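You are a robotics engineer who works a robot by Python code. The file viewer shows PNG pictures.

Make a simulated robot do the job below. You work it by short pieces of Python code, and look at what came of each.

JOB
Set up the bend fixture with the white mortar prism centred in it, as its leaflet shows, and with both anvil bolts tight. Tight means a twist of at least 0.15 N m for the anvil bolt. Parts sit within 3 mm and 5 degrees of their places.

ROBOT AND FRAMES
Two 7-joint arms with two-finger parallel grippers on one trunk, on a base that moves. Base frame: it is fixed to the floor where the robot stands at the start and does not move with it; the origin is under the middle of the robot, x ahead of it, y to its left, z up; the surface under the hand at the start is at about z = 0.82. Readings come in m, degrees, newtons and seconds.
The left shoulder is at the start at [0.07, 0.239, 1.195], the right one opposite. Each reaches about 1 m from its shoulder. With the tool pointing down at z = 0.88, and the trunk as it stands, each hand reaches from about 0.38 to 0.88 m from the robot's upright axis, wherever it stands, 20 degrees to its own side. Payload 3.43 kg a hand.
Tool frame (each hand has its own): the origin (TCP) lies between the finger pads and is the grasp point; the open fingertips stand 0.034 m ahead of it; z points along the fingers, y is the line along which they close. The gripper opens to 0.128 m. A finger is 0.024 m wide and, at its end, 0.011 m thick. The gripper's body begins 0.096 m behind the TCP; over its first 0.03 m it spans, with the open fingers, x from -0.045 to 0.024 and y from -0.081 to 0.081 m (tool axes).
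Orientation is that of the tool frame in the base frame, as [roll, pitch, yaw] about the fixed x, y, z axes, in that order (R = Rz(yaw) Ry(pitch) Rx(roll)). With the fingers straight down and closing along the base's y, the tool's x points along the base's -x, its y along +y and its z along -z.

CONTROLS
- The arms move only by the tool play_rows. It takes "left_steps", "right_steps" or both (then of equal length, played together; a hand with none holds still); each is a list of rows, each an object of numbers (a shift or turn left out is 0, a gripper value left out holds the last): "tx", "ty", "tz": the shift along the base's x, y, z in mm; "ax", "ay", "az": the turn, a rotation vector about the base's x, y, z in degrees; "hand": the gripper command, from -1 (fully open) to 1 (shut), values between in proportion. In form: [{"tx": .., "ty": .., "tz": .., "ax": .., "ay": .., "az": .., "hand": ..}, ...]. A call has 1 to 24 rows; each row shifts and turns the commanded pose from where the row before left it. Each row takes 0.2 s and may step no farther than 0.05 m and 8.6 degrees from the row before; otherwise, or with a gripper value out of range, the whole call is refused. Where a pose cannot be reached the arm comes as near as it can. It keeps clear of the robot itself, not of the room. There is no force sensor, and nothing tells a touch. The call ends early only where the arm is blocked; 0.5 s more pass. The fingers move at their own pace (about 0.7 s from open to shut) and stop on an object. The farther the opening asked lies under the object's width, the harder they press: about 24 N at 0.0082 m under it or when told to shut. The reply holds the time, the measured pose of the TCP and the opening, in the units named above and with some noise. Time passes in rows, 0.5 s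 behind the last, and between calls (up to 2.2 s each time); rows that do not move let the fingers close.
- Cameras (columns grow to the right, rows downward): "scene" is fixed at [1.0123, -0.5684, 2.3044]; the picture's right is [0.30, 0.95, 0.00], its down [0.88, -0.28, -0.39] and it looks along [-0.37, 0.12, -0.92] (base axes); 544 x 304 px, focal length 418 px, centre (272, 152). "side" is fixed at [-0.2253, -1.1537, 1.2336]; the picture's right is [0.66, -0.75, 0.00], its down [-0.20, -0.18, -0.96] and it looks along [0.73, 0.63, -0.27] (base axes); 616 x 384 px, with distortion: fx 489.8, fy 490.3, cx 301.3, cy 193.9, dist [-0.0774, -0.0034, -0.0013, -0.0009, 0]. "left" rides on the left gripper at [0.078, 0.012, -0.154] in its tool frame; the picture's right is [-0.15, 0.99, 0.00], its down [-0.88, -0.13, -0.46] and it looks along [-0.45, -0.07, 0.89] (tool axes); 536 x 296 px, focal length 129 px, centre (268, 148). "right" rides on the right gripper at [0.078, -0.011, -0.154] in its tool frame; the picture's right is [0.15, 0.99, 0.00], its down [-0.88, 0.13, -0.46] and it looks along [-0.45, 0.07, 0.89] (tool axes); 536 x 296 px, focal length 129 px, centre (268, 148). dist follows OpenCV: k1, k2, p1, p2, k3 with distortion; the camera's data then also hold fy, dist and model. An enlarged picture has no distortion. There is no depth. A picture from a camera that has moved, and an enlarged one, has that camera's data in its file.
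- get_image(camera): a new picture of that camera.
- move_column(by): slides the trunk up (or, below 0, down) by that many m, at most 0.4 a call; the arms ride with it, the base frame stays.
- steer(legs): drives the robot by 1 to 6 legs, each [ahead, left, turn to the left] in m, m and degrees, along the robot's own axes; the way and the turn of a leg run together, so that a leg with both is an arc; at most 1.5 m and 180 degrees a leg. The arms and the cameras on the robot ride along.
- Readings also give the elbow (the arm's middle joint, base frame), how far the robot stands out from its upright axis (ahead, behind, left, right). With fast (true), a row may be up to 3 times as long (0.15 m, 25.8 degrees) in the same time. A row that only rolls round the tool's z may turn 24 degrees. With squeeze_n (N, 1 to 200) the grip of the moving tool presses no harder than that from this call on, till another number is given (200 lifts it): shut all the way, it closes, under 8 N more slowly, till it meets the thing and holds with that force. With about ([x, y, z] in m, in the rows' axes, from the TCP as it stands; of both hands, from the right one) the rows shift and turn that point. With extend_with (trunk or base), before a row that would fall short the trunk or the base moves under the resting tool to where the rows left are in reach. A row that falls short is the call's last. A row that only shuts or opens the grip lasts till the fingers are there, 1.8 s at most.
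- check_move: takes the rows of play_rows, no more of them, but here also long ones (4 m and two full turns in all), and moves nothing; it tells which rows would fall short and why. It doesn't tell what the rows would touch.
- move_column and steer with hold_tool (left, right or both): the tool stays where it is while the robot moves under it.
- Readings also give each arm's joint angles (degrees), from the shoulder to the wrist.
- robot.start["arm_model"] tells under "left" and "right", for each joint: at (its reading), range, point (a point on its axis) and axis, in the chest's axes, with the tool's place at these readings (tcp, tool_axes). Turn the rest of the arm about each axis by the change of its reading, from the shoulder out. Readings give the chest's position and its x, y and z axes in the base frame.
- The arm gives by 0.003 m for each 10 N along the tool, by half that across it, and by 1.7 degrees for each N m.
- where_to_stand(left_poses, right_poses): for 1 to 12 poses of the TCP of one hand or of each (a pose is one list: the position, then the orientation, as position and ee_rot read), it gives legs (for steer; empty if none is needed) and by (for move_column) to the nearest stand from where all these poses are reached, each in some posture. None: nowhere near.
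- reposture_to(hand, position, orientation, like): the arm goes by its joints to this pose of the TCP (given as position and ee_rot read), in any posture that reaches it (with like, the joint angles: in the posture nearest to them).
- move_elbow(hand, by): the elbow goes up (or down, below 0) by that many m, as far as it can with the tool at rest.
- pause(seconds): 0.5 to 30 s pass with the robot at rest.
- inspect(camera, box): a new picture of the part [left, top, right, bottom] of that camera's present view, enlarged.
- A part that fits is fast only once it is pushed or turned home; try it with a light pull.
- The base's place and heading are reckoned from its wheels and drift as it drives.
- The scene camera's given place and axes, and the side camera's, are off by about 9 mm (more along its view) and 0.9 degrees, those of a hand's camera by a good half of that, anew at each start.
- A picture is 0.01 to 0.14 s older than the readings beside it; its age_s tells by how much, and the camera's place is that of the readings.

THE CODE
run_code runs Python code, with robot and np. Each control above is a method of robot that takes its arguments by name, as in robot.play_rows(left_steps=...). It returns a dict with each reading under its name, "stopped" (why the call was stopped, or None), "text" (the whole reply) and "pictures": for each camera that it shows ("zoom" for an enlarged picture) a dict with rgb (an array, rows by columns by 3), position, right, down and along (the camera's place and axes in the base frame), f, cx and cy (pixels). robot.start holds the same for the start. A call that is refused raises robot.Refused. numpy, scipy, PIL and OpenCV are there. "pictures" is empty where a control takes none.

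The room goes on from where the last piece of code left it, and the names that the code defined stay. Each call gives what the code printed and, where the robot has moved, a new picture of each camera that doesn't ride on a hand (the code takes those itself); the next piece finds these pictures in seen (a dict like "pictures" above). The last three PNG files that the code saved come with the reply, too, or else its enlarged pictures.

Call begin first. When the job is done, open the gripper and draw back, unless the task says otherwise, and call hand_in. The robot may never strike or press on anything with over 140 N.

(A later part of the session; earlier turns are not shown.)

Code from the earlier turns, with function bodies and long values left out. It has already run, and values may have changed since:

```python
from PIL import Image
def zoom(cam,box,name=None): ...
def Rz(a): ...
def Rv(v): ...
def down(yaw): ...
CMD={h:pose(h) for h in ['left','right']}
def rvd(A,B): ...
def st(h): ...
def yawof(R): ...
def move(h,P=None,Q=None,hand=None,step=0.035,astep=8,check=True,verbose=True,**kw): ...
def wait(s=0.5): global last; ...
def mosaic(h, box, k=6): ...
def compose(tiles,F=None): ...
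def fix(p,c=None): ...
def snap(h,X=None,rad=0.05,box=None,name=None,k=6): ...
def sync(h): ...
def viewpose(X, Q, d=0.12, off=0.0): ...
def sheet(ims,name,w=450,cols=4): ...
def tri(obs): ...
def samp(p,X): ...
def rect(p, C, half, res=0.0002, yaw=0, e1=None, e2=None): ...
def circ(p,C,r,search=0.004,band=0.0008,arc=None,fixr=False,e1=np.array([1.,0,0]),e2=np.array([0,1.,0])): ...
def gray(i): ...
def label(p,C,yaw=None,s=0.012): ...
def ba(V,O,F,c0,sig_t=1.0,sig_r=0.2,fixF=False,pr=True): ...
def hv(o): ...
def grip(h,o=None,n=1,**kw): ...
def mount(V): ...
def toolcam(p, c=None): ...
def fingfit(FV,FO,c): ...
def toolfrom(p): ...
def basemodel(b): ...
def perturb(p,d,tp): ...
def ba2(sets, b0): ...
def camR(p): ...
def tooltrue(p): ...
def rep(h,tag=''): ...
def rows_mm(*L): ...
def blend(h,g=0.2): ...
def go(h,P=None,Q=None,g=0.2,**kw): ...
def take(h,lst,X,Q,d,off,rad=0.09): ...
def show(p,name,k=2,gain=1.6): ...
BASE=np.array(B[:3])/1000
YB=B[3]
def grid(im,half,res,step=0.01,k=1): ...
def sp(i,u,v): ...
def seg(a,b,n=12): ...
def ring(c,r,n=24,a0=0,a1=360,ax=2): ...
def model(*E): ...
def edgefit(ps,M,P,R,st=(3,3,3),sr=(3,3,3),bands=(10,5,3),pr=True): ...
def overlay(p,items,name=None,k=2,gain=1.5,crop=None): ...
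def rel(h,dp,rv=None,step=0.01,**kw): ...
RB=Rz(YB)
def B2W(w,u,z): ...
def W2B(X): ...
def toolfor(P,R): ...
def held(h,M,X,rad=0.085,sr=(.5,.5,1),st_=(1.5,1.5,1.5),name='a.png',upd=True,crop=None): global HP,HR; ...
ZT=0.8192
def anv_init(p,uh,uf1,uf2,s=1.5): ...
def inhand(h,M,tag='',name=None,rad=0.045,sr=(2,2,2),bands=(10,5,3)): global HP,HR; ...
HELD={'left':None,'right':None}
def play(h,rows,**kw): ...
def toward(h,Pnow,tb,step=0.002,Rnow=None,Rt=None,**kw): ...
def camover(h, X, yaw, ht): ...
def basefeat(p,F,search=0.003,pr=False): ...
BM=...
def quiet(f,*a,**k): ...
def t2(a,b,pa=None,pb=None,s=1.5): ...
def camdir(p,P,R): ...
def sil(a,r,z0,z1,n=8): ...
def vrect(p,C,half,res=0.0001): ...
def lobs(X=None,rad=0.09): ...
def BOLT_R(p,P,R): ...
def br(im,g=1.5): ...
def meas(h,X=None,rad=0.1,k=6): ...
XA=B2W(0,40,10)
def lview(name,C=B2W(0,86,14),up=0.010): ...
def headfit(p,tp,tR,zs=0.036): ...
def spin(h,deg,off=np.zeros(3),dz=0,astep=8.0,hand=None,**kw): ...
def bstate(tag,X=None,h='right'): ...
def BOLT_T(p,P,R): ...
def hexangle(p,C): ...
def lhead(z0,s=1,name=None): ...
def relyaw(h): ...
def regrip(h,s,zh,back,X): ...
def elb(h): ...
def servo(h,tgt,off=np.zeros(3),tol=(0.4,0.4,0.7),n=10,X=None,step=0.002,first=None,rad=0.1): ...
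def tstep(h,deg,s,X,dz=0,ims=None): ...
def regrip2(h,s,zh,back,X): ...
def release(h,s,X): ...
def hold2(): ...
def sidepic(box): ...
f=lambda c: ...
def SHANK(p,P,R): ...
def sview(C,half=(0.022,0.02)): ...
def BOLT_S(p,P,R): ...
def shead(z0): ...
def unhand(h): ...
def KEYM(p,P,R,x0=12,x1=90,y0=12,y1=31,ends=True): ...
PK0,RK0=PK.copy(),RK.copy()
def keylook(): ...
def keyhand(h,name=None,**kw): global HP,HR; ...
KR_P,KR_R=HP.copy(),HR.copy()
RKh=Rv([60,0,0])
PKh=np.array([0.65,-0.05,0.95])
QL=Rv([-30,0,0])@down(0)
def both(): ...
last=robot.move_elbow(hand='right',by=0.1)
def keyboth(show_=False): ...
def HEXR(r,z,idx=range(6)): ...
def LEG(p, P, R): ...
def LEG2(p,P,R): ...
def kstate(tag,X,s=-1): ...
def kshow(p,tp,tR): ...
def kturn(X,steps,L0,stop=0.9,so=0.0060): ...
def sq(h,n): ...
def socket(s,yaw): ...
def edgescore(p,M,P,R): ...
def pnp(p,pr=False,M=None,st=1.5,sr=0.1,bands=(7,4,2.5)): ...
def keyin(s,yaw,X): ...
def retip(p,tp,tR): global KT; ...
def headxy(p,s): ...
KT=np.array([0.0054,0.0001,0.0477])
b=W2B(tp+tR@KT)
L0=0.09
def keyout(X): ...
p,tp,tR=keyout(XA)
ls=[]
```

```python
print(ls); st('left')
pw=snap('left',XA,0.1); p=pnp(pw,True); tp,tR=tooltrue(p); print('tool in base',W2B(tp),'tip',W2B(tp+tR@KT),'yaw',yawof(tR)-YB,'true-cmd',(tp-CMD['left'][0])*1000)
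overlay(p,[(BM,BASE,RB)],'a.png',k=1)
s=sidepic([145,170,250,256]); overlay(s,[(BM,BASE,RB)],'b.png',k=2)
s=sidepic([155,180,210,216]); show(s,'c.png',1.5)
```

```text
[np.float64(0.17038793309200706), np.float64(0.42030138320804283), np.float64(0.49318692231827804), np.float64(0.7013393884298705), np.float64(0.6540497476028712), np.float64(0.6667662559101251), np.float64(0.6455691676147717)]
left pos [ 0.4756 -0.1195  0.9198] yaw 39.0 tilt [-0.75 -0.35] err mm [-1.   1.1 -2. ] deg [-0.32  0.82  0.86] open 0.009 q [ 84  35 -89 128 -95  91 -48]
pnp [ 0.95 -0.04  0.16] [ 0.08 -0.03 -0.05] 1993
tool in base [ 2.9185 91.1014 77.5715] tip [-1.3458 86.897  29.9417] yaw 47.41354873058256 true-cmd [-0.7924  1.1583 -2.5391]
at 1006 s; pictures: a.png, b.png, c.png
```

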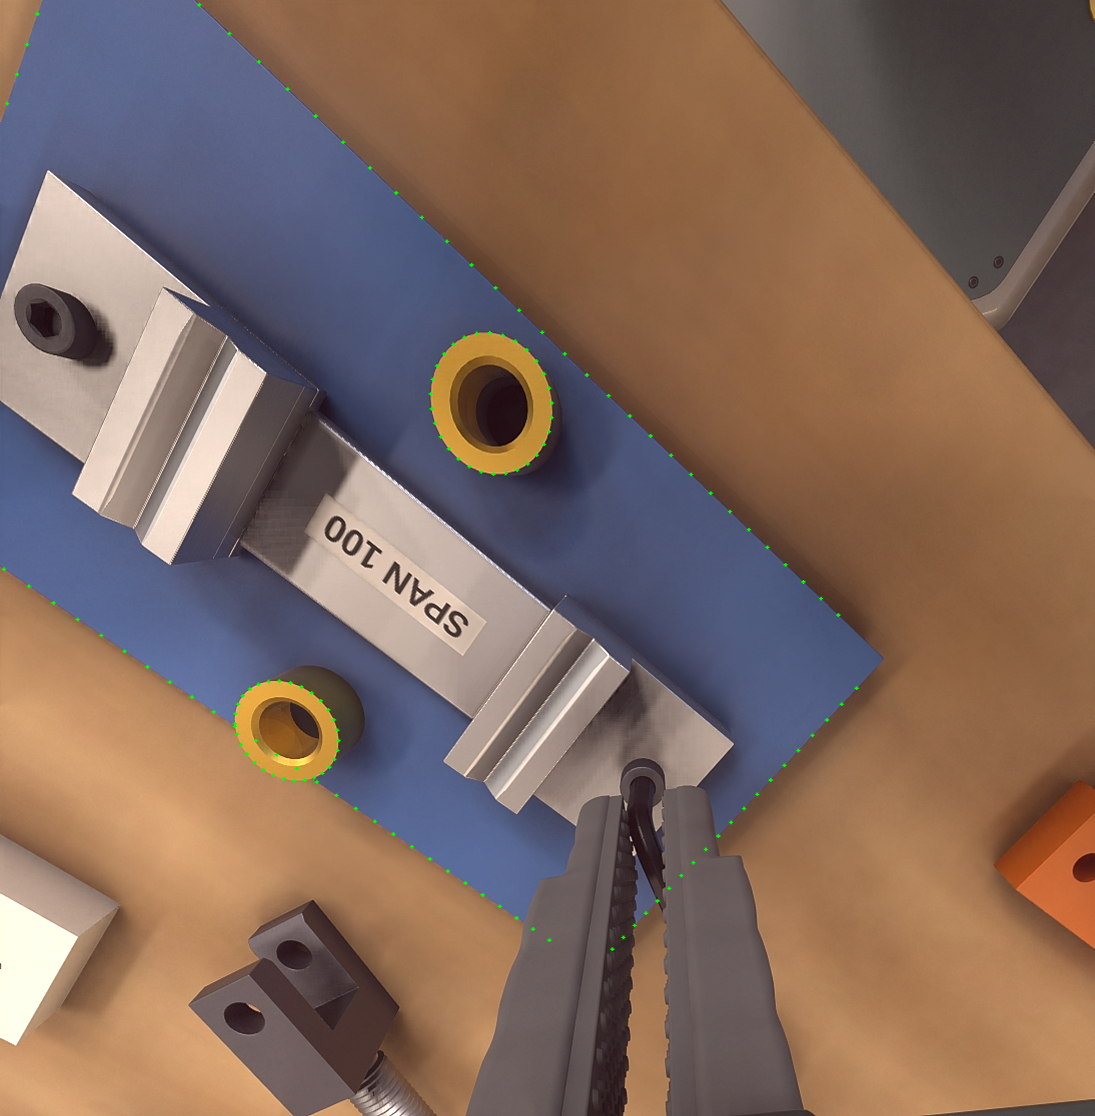

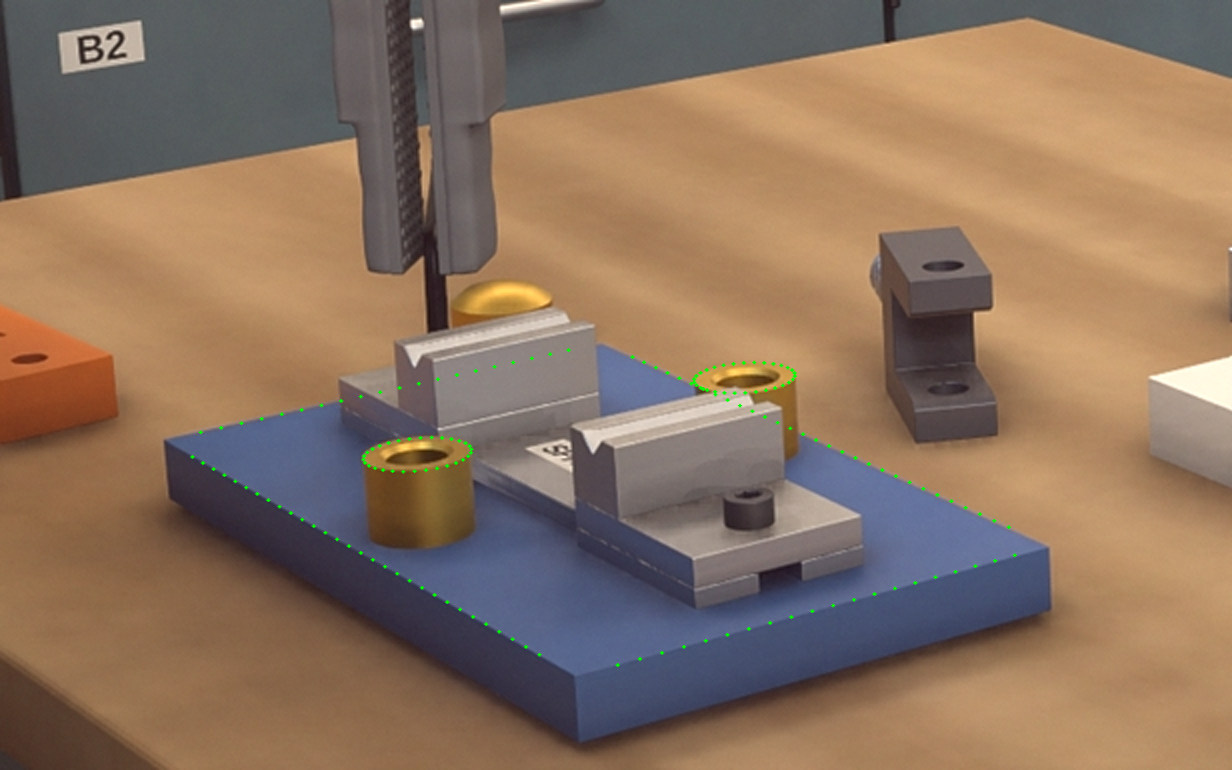

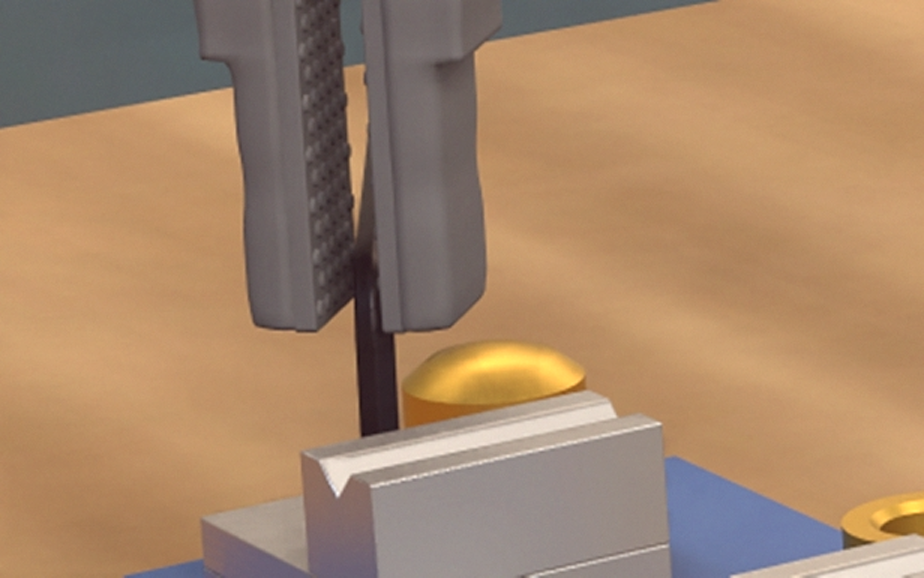

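```python
HELD['left']=None
for k in range(14):
    spin('left',1.5,KT,astep=.5); wait(0.5); print('back',last['left_opening'],end=' ')
    if last['left_opening']<=0.0057: break
p,tp,tR=kstate('flat',XA)
spin('left',4,KT,astep=.7); p,tp,tR=kstate('play',XA)
show(sidepic([155,180,210,216]),'b.png',1.2); overlay(p,[(LEG2,B2W(0,86,22),tR)],'a.png',k=4,gain=2,crop=250)
```

```text
back 0.0086 back 0.0079 back 0.0072 back 0.0066 back 0.0064 back 0.0057 flat tip [-0.09 86.07 30.63] yaw 55.85 true-cmd [ 0.4 -0.1 -1.8] lag 0.33 open 0.0057
play tip [ 0.78 85.74 30.73] yaw 59.52 true-cmd [ 1.5 -0.5 -1.7] lag -0.00 open 0.005
at 1017 s; pictures: scene, side, b.png, a.png
```

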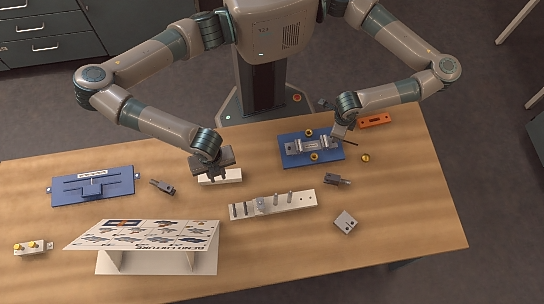

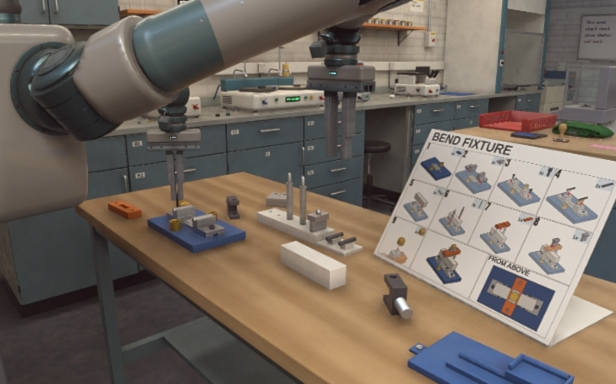

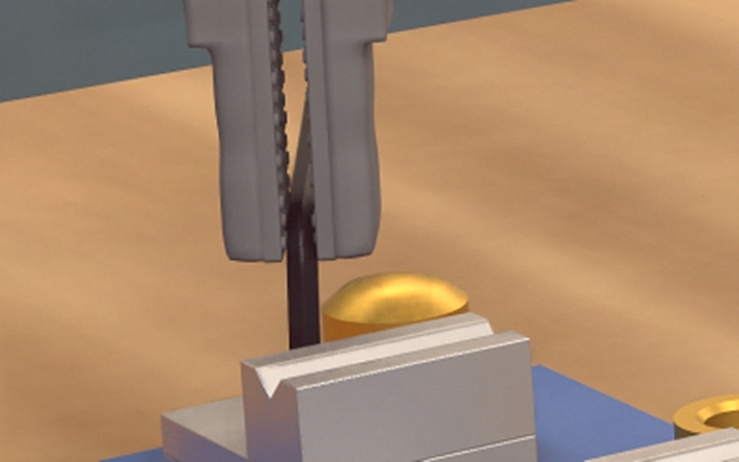

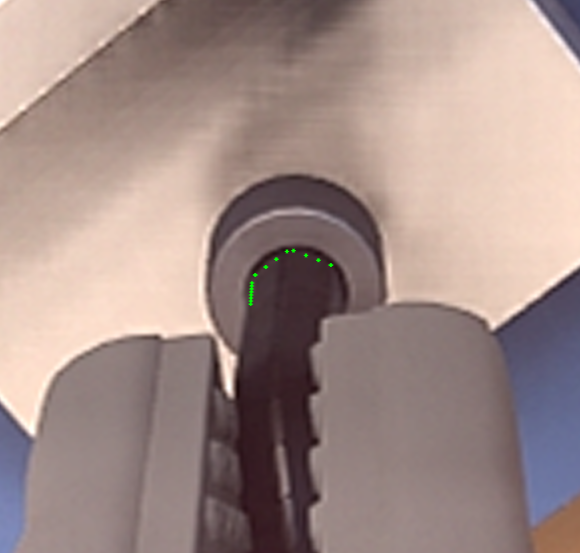

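```python
rel('left',RB@[0.0012,0,-0.0028],step=0.0007,verbose=False); p,tp,tR=kstate('unload',XA)
sq('left',4); p,tp,tR=kstate('sq4',XA)
grip('left',0.009,2); p,tp,tR=kstate('open',XA)
s=pnp(sidepic([150,180,255,246]),st=1,sr=.05,bands=(4,2.5))
PKs=B2W(0,86,17.8+32.5); RKs=Rz(YB+60)@Rv([90,0,0])
M=lambda p,P,R:KEYM(p,P,R,x0=30,x1=88,y0=12,y1=22)
overlay(s,[(M,PKs,RKs)],'b.png',k=4,crop=150); overlay(p,[(LEG2,B2W(0,86,22),tR)],'a.png',k=4,gain=2,crop=250); zoom('scene',[310,110,390,160],'c.png')
```

```text
unload tip [ 0.84 85.72 30.81] yaw 59.55 true-cmd [ 0.2 -0.5  1.2] lag 0.03 open 0.005
squeeze 4 opening 0.0061
sq4 tip [ 2.07 85.62 30.55] yaw 59.54 true-cmd [ 1.1 -0.7  0.9] lag 0.03 open 0.0061
left opening 0.0107
open tip [ 3.72 85.02 30.97] yaw 59.58 true-cmd [ 2.5 -1.3  1.4] lag 0.07 open 0.0106
at 1021 s; pictures: scene, side, b.png, a.png, c.png
```

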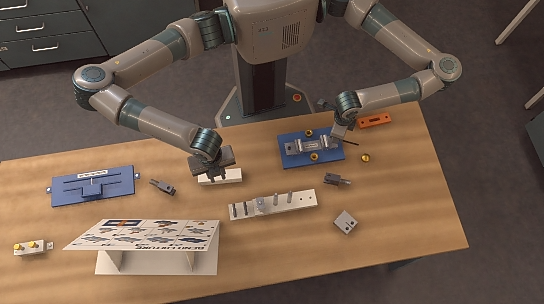

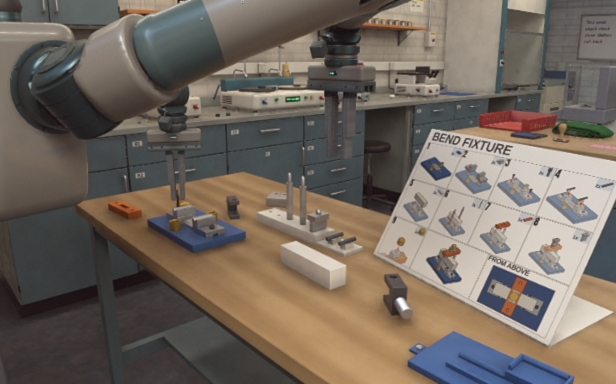

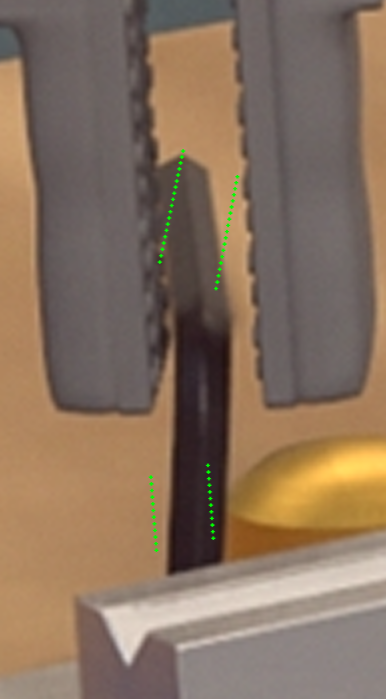

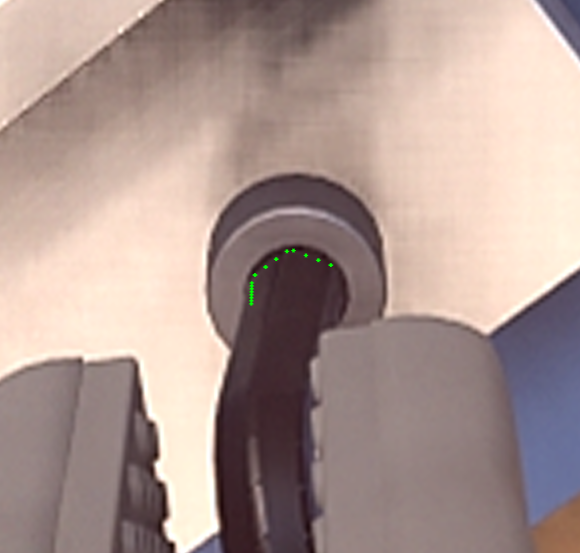

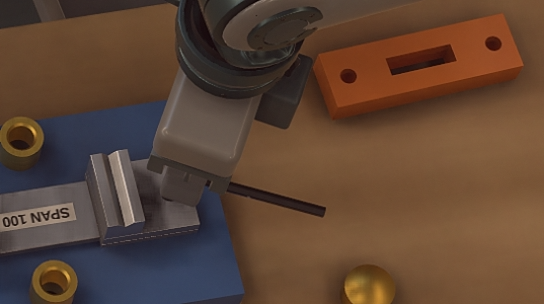

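```python
st('left'); print(last['robot x, y, heading'],last['chest position'])
grip('left',0.013,2); p,tp,tR=kstate('open13',XA)
p,tp,tR=servo('left',(0,86,29),KT,X=XA,tol=(.5,.5,1),n=6,step=0.001,first=(p,tp,tR)); p,tp,tR=kstate('centred',XA); st('left')
s=pnp(sidepic([150,180,255,246]),st=1,sr=.05,bands=(4,2.5))
overlay(s,[(M,PKs,RKs)],'b.png',k=4,crop=150); overlay(p,[(LEG2,B2W(0,86,22),tR),(M,PKs,RKs)],'a.png',k=3,gain=2,crop=150)
```

```text
left pos [ 0.4807 -0.1219  0.9196] yaw 51.2 tilt [-0.09  0.2 ] err mm [ 3.8 -2.1  0.6] deg [0.21 0.16 0.06] open 0.0106 q [ 84  35 -90 128 -96  91 -36]
[0.0211, -0.2419, 0.0] [0.0259, -0.2428, 1.1963]
left opening 0.0133
open13 tip [ 4.43 84.51 31.28] yaw 59.61 true-cmd [ 3.3 -1.9  1.7] lag 0.09 open 0.0133
  at [ 4.43 84.51 31.28] tilt [-0.19  0.23] yaw 59.61 try 0
  at [-0.38 86.65 28.8 ] tilt [-0.13  0.22] yaw 59.57 try 1
  at [-0.21 86.03 28.32] tilt [-0.12  0.21] yaw 59.58 try 2
centred tip [-0.15 86.   28.42] yaw 59.58 true-cmd [ 2.9 -0.9  1. ] lag 0.07 open 0.0134
left pos [ 0.4749 -0.1212  0.9176] yaw 51.2 tilt [-0.09  0.2 ] err mm [ 2.  -2.5  0.8] deg [0.21 0.16 0.06] open 0.0134 q [ 84  35 -90 128 -96  91 -36]
at 1028 s; pictures: scene, side, b.png, a.png
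```

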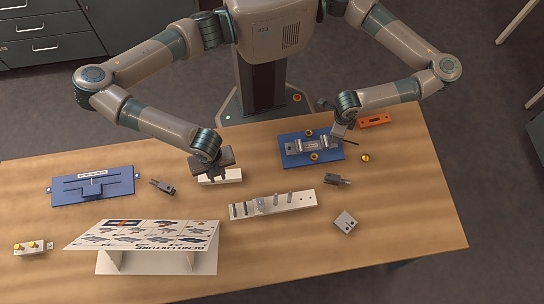

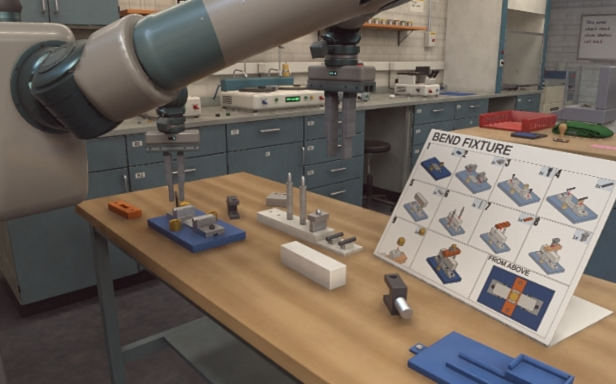

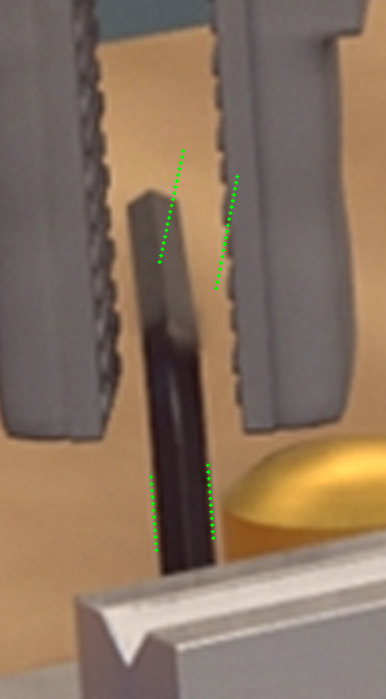

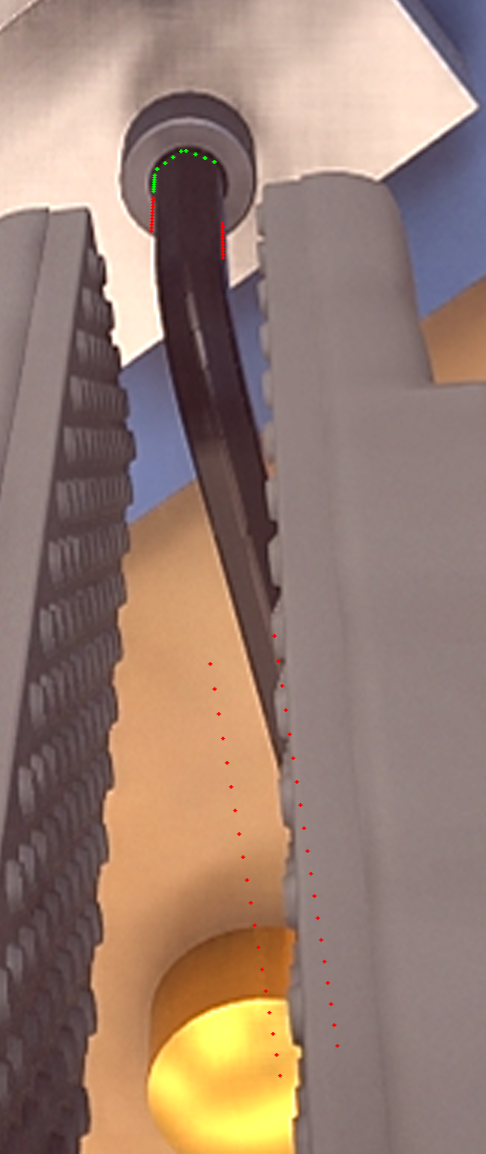

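```python
CMD['left']=(tp.copy(),tR.copy())
spin('left',3,KT,astep=1); wait(0.5)
Qa=CMD['left'][1]; fwd=RB.T@Qa[:,0]
tgt=np.array([0,86,19.5])-fwd*0.8
p,tp,tR=servo('left',tgt,KT,X=XA,tol=(.35,.35,.8),n=8,step=0.002)
sq('left',3); wait(1.5); p,tp,tR=kstate('sq3',XA)
sq('left',12); p,tp,tR=kstate('sq12',XA); z0=(tp-CMD['left'][0])[2]
ims=[]
for k in range(4):
    rel('left',[0,0,0.002],step=0.0005,verbose=False); p,tp,tR=kstate('lift',XA)
    ims.append(overlay(p,[(LEG2,tp+tR@KT,tR)],None,k=4,gain=2,crop=150))
    if (tp-CMD['left'][0])[2]<z0-0.002: print('stuck'); break
sheet(ims,'a.png',380,4)
```

```text
at [-0.39 85.36 28.08] tilt [-0.01  0.24] yaw 62.58 try 0
  at [ 0.42 86.19 19.43] tilt [-0.01  0.23] yaw 62.56 try 1
  at [ 0.46 86.19 19.48] tilt [-0.    0.22] yaw 62.57 try 2
  at [-0.27 87.02 19.86] tilt [-0.    0.25] yaw 62.56 try 3
  at [ 0.79 86.54 19.06] tilt [-0.01  0.24] yaw 62.57 try 4
  at [ 0.04 87.43 19.36] tilt [0.03 0.23] yaw 62.57 try 5
  at [ 0.15 87.07 20.64] tilt [0.04 0.23] yaw 62.56 try 6
  at [ 1.21 86.54 18.81] tilt [-0.02  0.24] yaw 62.56 try 7
  at [ 0.3  86.39 19.06] tilt [0.02 0.23] yaw 62.56 try 8
squeeze 3 opening 0.0062
sq3 tip [ 0.39 86.01 19.27] yaw 62.63 true-cmd [-0.  -0.5 -0.5] lag 0.05 open 0.0063
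squeeze 12 opening 0.0058
sq12 tip [ 0.32 86.02 19.34] yaw 62.66 true-cmd [ 0.  -0.6 -0.4] lag 0.08 open 0.0058
lift tip [ 0.25 86.08 19.51] yaw 62.68 true-cmd [-0.  -0.4 -2.3] lag 0.10 open 0.0057
lift tip [ 0.38 86.36 23.14] yaw 62.65 true-cmd [ 0.1 -0.2 -0.6] lag 0.06 open 0.0057
lift tip [-0.33 86.57 25.77] yaw 62.63 true-cmd [-0.7  0.  -0. ] lag 0.04 open 0.0057
lift tip [-0.02 86.84 28.6 ] yaw 62.63 true-cmd [-0.4  0.3  0.8] lag 0.05 open 0.0057
at 1050 s; pictures: scene, side, a.png
```

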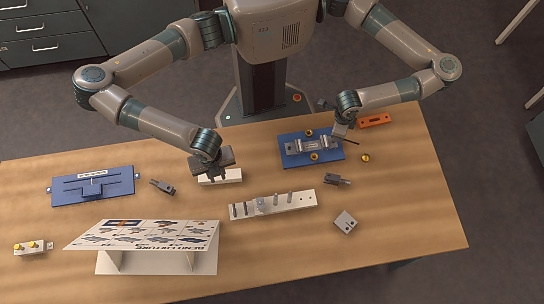

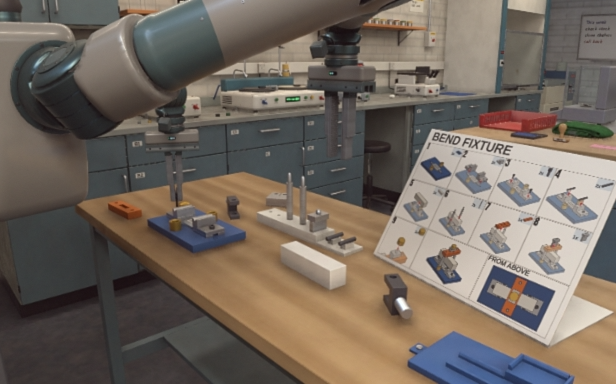

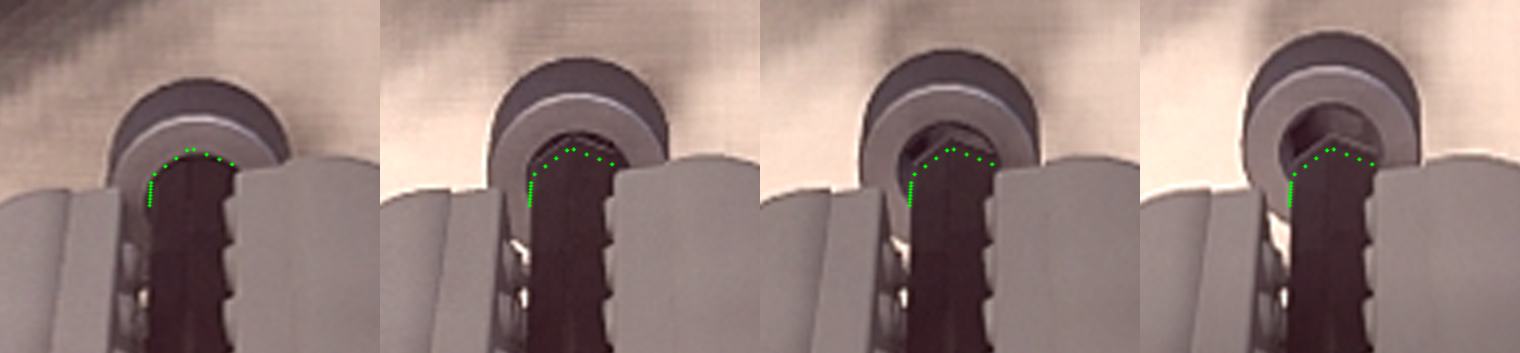

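```python
sq('left',200); HELD['left']=last['left_opening']
rel('left',[0,0,0.012],step=0.003,verbose=False); wait(0.5); p,tp,tR=meas('left',XA); L00=rvd(tR,CMD['left'][1])[2]
ls=[]
for k in range(8):
    spin('left',-2.5,KT,astep=1.0); wait(0.5); p,tp,tR=meas('left',XA); ls.append(rvd(tR,CMD['left'][1])[2])
print('start',round(L00,2),'free lags',np.round(ls,2),np.mean(ls))
rel('left',[0,0,0.02],step=0.008,verbose=False)
Image.fromarray(socket(1,10)).save('a.png')
```

```text
squeeze 200 opening 0.0055
start 0.05 free lags [0.05 0.02 0.06 0.06 0.12 0.23 0.14 0.14] 0.10123346900179303
left pos [ 0.555  -0.1351  0.9499] yaw 1.8 tilt [ 0.01 -0.3 ] err mm [ 1.8 -0.6  1.3] deg [-0.3  -0.01  0.18] open 0.0055 q [ 87  32 -88 114 -92  91 -96]
pnp [ 0.46 -1.26 -0.78] [ 0.02 -0.07 -0.1 ] 1935
3.3369562232775904
at 1069 s; pictures: scene, side, a.png
```

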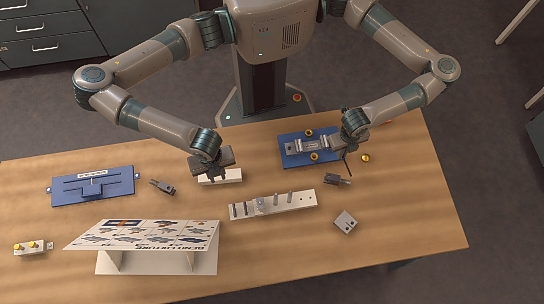

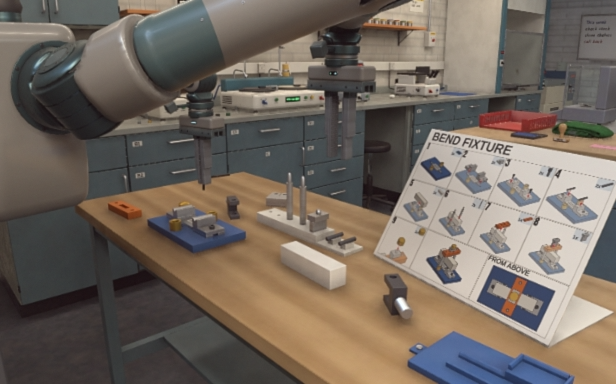

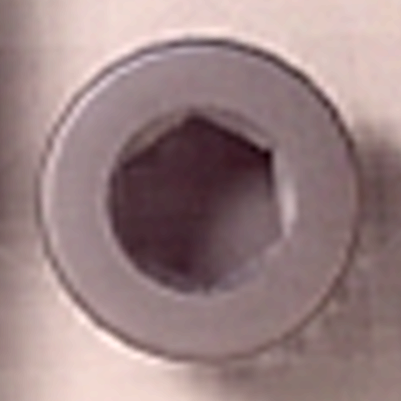

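```python
KL_P=np.array([0.0056,0,0.0168]); KL_R=QL.T@RKh
go('left',[0.62,-0.06,1.0],down(0),step=0.02,g=0.2)
go('left',PKh-QL@KL_P,QL,step=0.015,g=0.2)
HP,HR=np.array([0.0625,0.0,0.030]),KR_R.copy(); PRh,QRh=toolfor(PKh,RKh)
go('right',[0.66,-0.32,1.10],down(0),g=0.2)
go('right',PRh-QRh[:,2]*0.10+[0,0,0.02],QRh,astep=6,g=0.2); elb('right')
if last['right_elbow'][2]<1.1: last=robot.move_elbow(hand='right',by=0.08); elb('right')
go('right',PRh-QRh[:,2]*0.03,QRh,step=0.015,g=0.2); wait(0.5)
def keyback(name=None):
    pr,pl=both(); lp,lR=tooltrue(pl); tp,tR=tooltrue(pr); M=lambda p,P,R:KEYM(p,P,R,x0=20,x1=48,y0=19)
    P0,R0=lp+lR@KL_P,lR@KL_R
    # fit in the key's own frame: free in its plane only
    q=dict(pr); q['position']=R0.T@(pr['position']-P0)
    for k in('right','down','along'): q[k]=R0.T@pr[k]
    P,R=edgefit(q,M,np.zeros(3),np.eye(3),st=(2,2,.01),sr=(.01,.01,3),bands=(12,6,3),pr=False)
    P,R=P0+R0@P,R0@R
    print('grip pt in right tool',tR.T@(P+R@[0.062,0,0]-tp)*1000,'rot',rvd(tR.T@R,down(0).T))
    if name: overlay(pr,[(M,P,R)],name,k=1.3); show(pl,'b.png',1.3)
    return P,R,tp,tR
P,R,tp,tR=keyback('a.png')
```

```text
left pos [ 0.6199 -0.061   1.0014] yaw 0.3 tilt [-0.  0.] err mm [-0.1 -1.   1.4] deg [0.  0.  0.3] open 0.0055 q [  91   38  -85  104  -88   95 -114]
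left pos [ 0.6549 -0.0428  0.9623] yaw -0.0 tilt [  0.09 -28.73] err mm [-0.7 -1.2 -2.2] deg [-0.1 -0.1 -0. ] open 0.0055 q [  78   48  -76   96  -76   74 -136]
right pos [ 0.6618 -0.3202  1.0991] yaw -0.0 tilt [0.  0.2] err mm [ 1.8 -0.2 -0.9] deg [ 0.2  0.  -0. ] open 0.0242 q [ 119   19 -114   87  119  -79   59]
right pos [ 0.7135 -0.1629  1.033 ] yaw 0.0 tilt [-0.25 49.67] err mm [ 1.  -0.2 -1.7] deg [0.1  0.26 0.14] open 0.0242 q [ 86  24 -90  80 132 -43  35]
elbow [0.4919, -0.6294, 1.1664] chest z 1.1935
right pos [ 0.7145 -0.1016  0.979 ] yaw 0.0 tilt [-0.25 49.67] err mm [ 2.   0.5 -0.7] deg [0.1  0.26 0.14] open 0.0242 q [ 82  17 -92  75 131 -38  33]
grip pt in right tool [-0.4713 -1.4692 60.9889] rot [ 0.6349 -0.144   3.3607]
at 1080 s; pictures: scene, side, a.png, b.png
```

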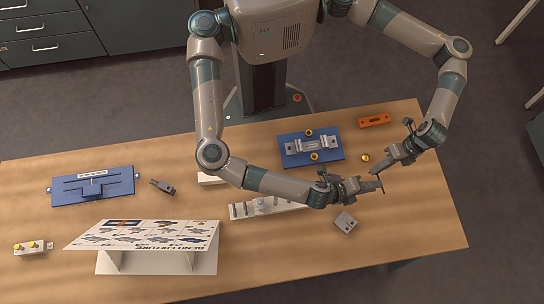

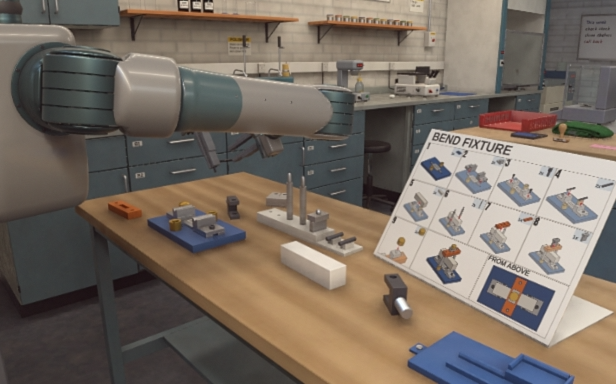

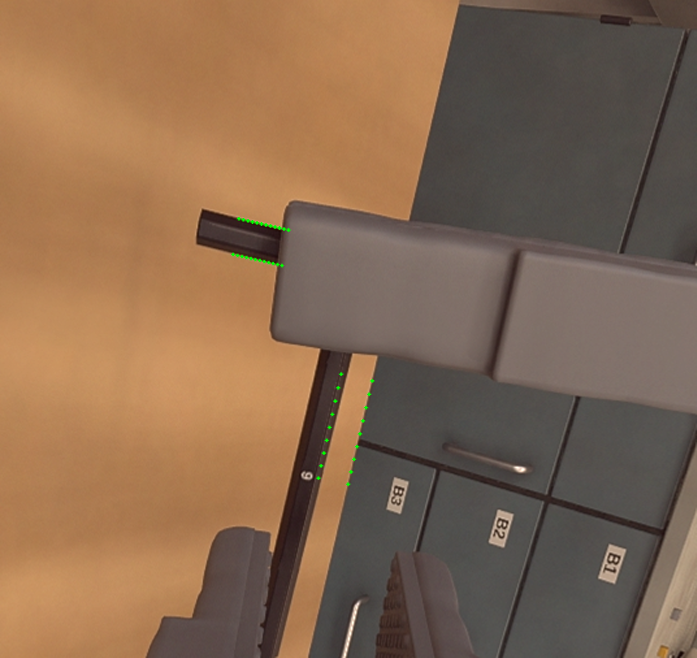

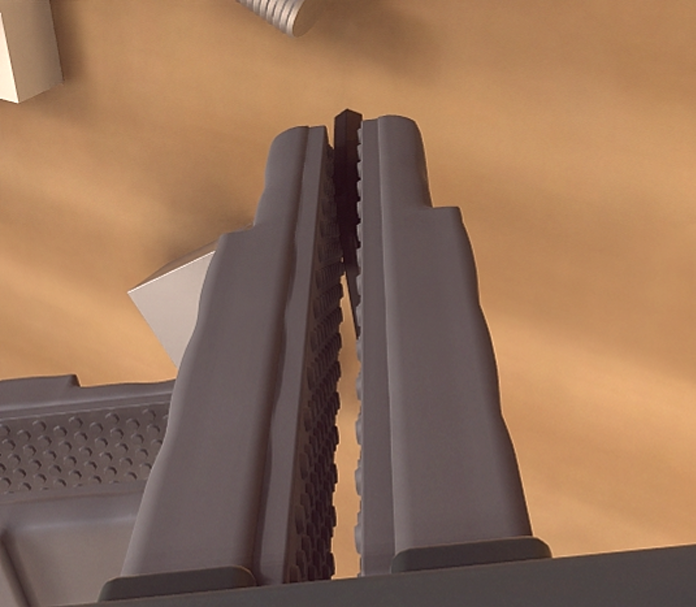

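```python
lp,lR=tooltrue(snap('left',PKh,0.02))
Pn=P+R@[0,-0.0058,0]; Rn=R@Rz(-0.7)
KL_P,KL_R=lR.T@(Pn-lp),lR.T@Rn
P,R,tp,tR=keyback('a.png'); lp,lR=tooltrue(snap('left',PKh,0.02)); KL_P,KL_R=lR.T@(P-lp),lR.T@R; print(KL_P*1000)
```

```text
grip pt in right tool [-0.5384 -7.9747 60.9164] rot [ 0.6332 -0.1514  4.7145]
[ 4.3261  0.0002 17.9253]
at 1080 s; pictures: a.png, b.png
```

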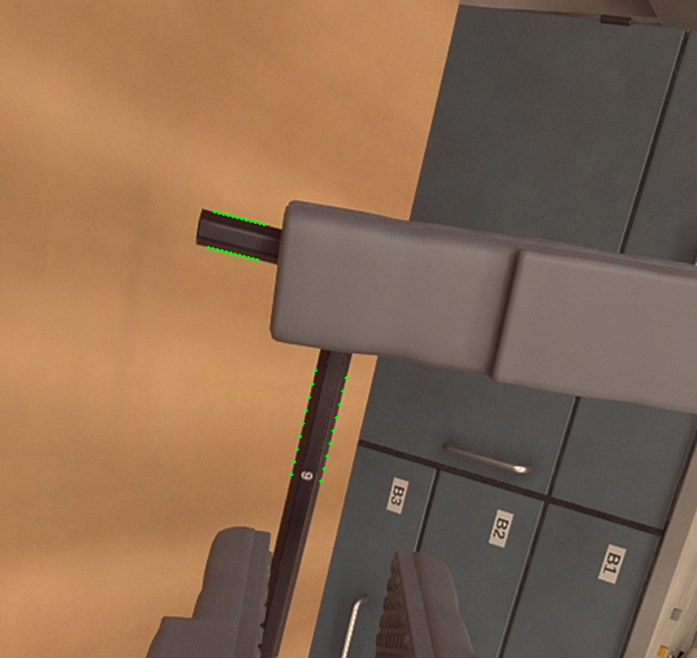

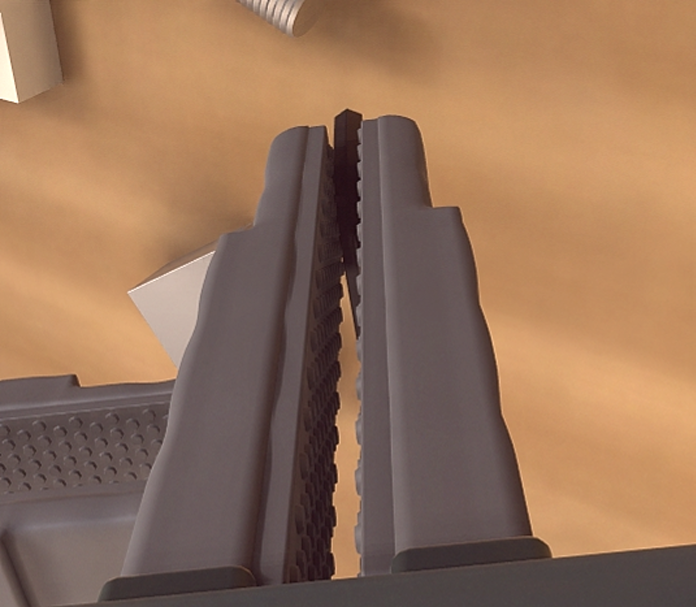

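```python
HR=down(0).T; HP=np.array([0.062,0,0.0298])
def rto(P,R,tp,tR,back,**kw):
    Pt,Qt=toolfor(P,R); rel('right',Pt-Qt[:,2]*back-tp,rvd(Qt,tR),step=0.005,verbose=False,**kw); wait(0.5)
rto(P,R,tp,tR,0.012); P,R,tp,tR=keyback()
rto(P,R,tp,tR,0.0,hand=hv(0.016)); P,R,tp,tR=keyback('a.png')
g=tR.T@(P+R@[0.062,0,0]-tp)
assert abs(g[1])<0.002 and 0.027<g[2]<0.0315
play('right',[dict(hand=hv(0.009))]); grip('right',None,3); HELD['right']=last['right_opening']
show(snap('left',PKh+[0.05,0,0],0.04),'c.png',1.5)
```

```text
grip pt in right tool [ 1.1826 -0.2959 43.8915] rot [-0.038   0.1883  0.2378]
grip pt in right tool [-0.8522  0.4409 30.0383] rot [ 0.1013 -0.0614 -0.2505]
right opening 0.0058
at 1085 s; pictures: scene, side, a.png, b.png, c.png
```

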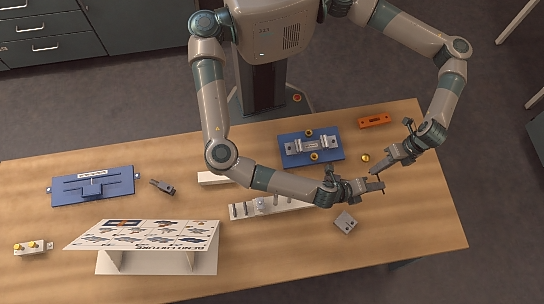

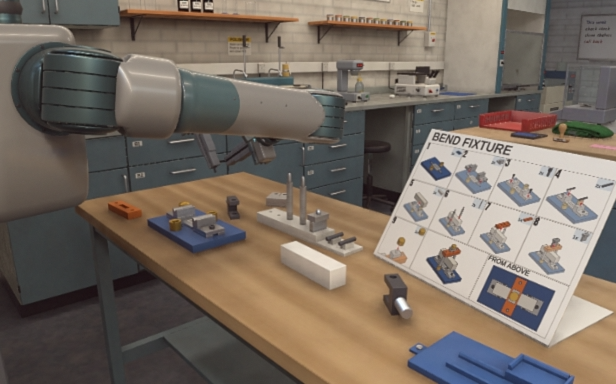

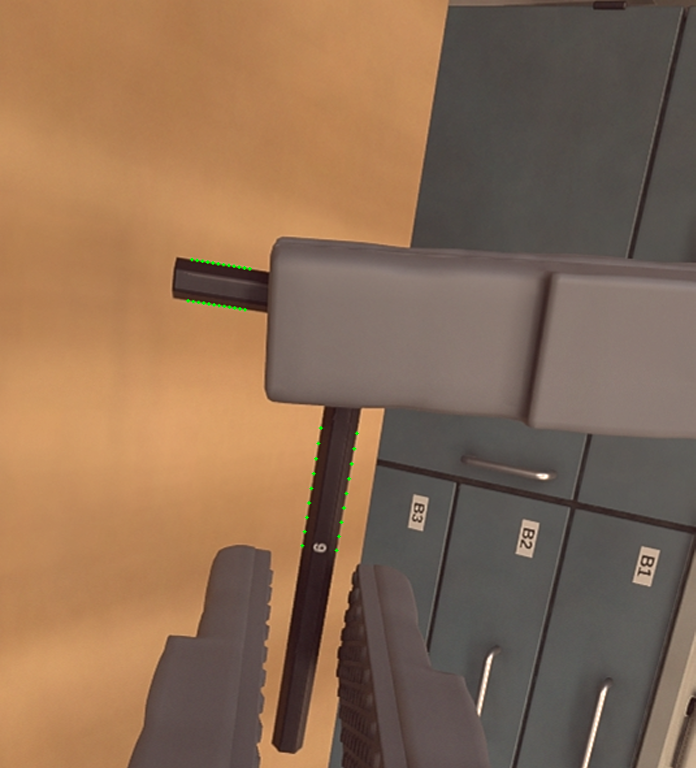

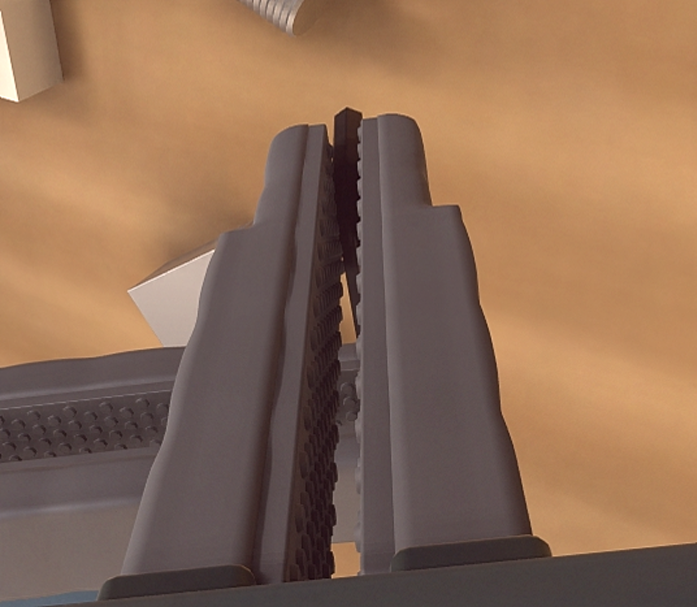

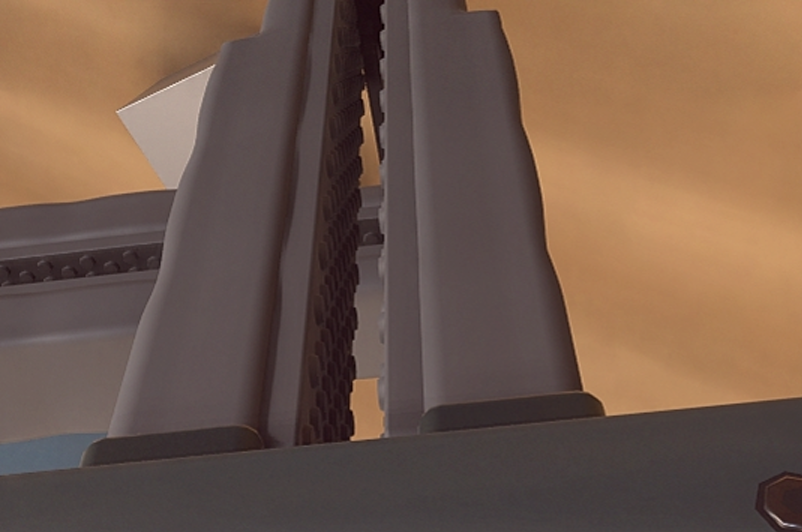

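```python
HELD['left']=None; grip('left',0.008,2); grip('left',0.024,2)
rel('left',-CMD['left'][1][:,2]*0.05,step=0.008); wait(0.5); print(last['right_opening'])
HP=np.array([0.0612,0.0002,0.030]); keyhand('right','a.png',x1=48)
show(snap('left',PKh+[0.03,0,0],0.05),'b.png',1.3)
```

```text
left opening 0.0086
left opening 0.0237
left pos [ 0.654  -0.0175  1.0053] yaw -0.1 tilt [ -0.14 -28.82] err mm [-1.4 -0.7 -2.1] deg [-0.18  0.12 -0.1 ] open 0.0237 q [  81   50  -74   95  -73   79 -136]
0.0058
key in tool [61.2298  0.4704 30.0788] 
 [[-1.     -0.0059 -0.0072]
 [-0.0059  1.     -0.0027]
 [ 0.0072 -0.0027 -1.    ]] 0.0058
at 1090 s; pictures: scene, side, a.png, b.png
```

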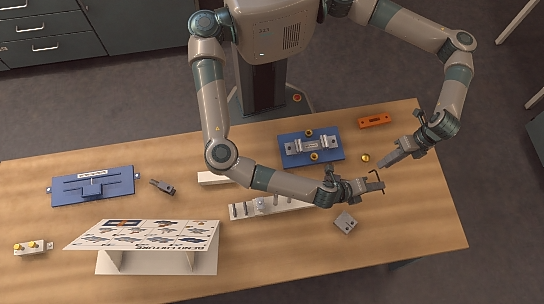

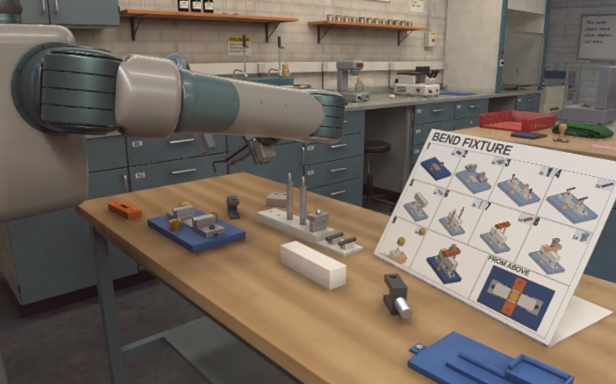

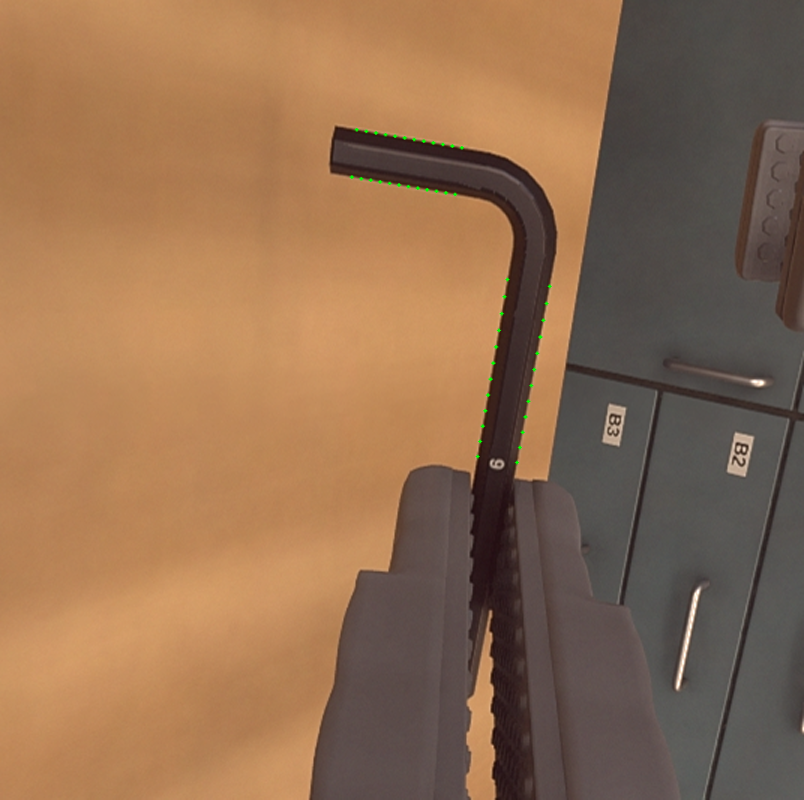

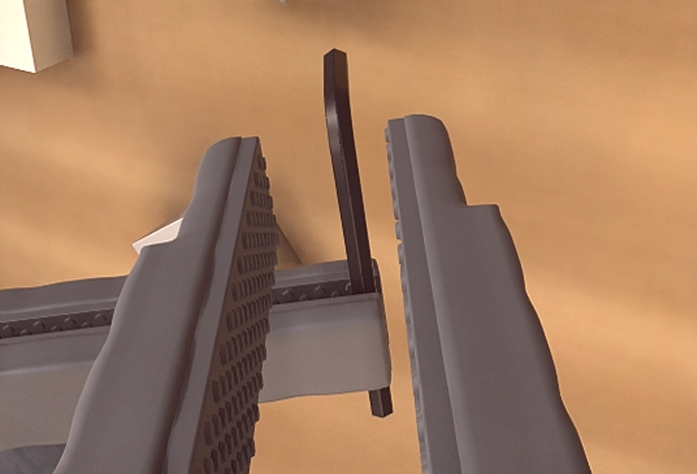

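```python
go('left',[0.58,0.10,1.05],down(0),g=0.2)
go('right',[0.74,-0.22,0.99],down(-10),step=0.015,astep=5,g=0.1); elb('right')
HR=down(0).T@Rz(0.33); P,Q=toolfor(PK0,RK0); Q=down(yawof(Q))
go('right',[0.79,-0.31,0.92],Q,step=0.015,g=0.2)
go('right',[P[0],P[1],ZT+0.034+0.01],step=0.008,g=0.3); wait(0.5)
p=snap('right',PK0,0.02); tp,tR=tooltrue(p); zz=(tp[2]+CMD['right'][0][2]+last['right_position'][2])/3
rel('right',[0,0,ZT+0.034+0.0003-zz],step=0.0015); wait(0.5)
HELD['right']=None; grip('right',0.009,2); grip('right',0.02,2); rel('right',[0,0,0.05],step=0.008); wait(0.5)
p=snap('right',PK0+RK0@[0.035,-0.01,0],0.05); P,R=edgefit(p,KEYM,PK0,RK0,st=(3,3,.01),sr=(.01,.01,3),bands=(14,6,3)); overlay(p,[(KEYM,PK0,RK0)],'a.png',k=1.3); elb('right')
```

```text
left pos [0.5832 0.0982 1.0496] yaw 0.1 tilt [-0.1 -0.4] err mm [ 3.2 -1.8 -0.4] deg [-0.4  0.1  0.1] open 0.0237 q [  93   57  -79  109  -84  101 -127]
right pos [ 0.7387 -0.2203  0.9912] yaw -10.0 tilt [-0.06  0.21] err mm [-1.3 -0.3  1.2] deg [ 0.21  0.06 -0.  ] open 0.0058 q [ 107    1 -121   61  121  -73   61]
elbow [0.5049, -0.4578, 1.3088] chest z 1.1989
right pos [ 0.7902 -0.3112  0.9207] yaw -33.9 tilt [ 0.17 -0.11] err mm [ 0.2 -1.2  0.7] deg [-0.11 -0.17  0.  ] open 0.0058 q [ 100    6 -123   54  118  -71   74]
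right pos [ 0.8119 -0.3222  0.8621] yaw -33.9 tilt [ 0.17 -0.11] err mm [-0.7 -0.8 -1.1] deg [-0.09 -0.13  0.  ] open 0.0058 q [  92    3 -122   42  116  -71   68]
right pos [ 0.8126 -0.3215  0.8558] yaw -33.9 tilt [ 0.17 -0.11] err mm [0.2 0.2 1.7] deg [-0.06 -0.09  0.  ] open 0.0058 q [  92    3 -122   41  116  -71   67]
right opening 0.0098
right opening 0.0196
right pos [ 0.8112 -0.3242  0.9026] yaw -33.9 tilt [ 0.19 -0.25] err mm [-1.2 -2.5 -1.5] deg [-0.2  -0.12  0.  ] open 0.0196 q [  96    4 -121   45  116  -73   69]
fit [ 1.03 -1.23 -0.    0.    0.   -0.47] n 76 inl 1.00 sd [0.08 0.06 0.01 0.01 0.01 0.09]
elbow [0.5219, -0.4862, 1.2246] chest z 1.1977
at 1106 s; pictures: scene, side, a.png
```

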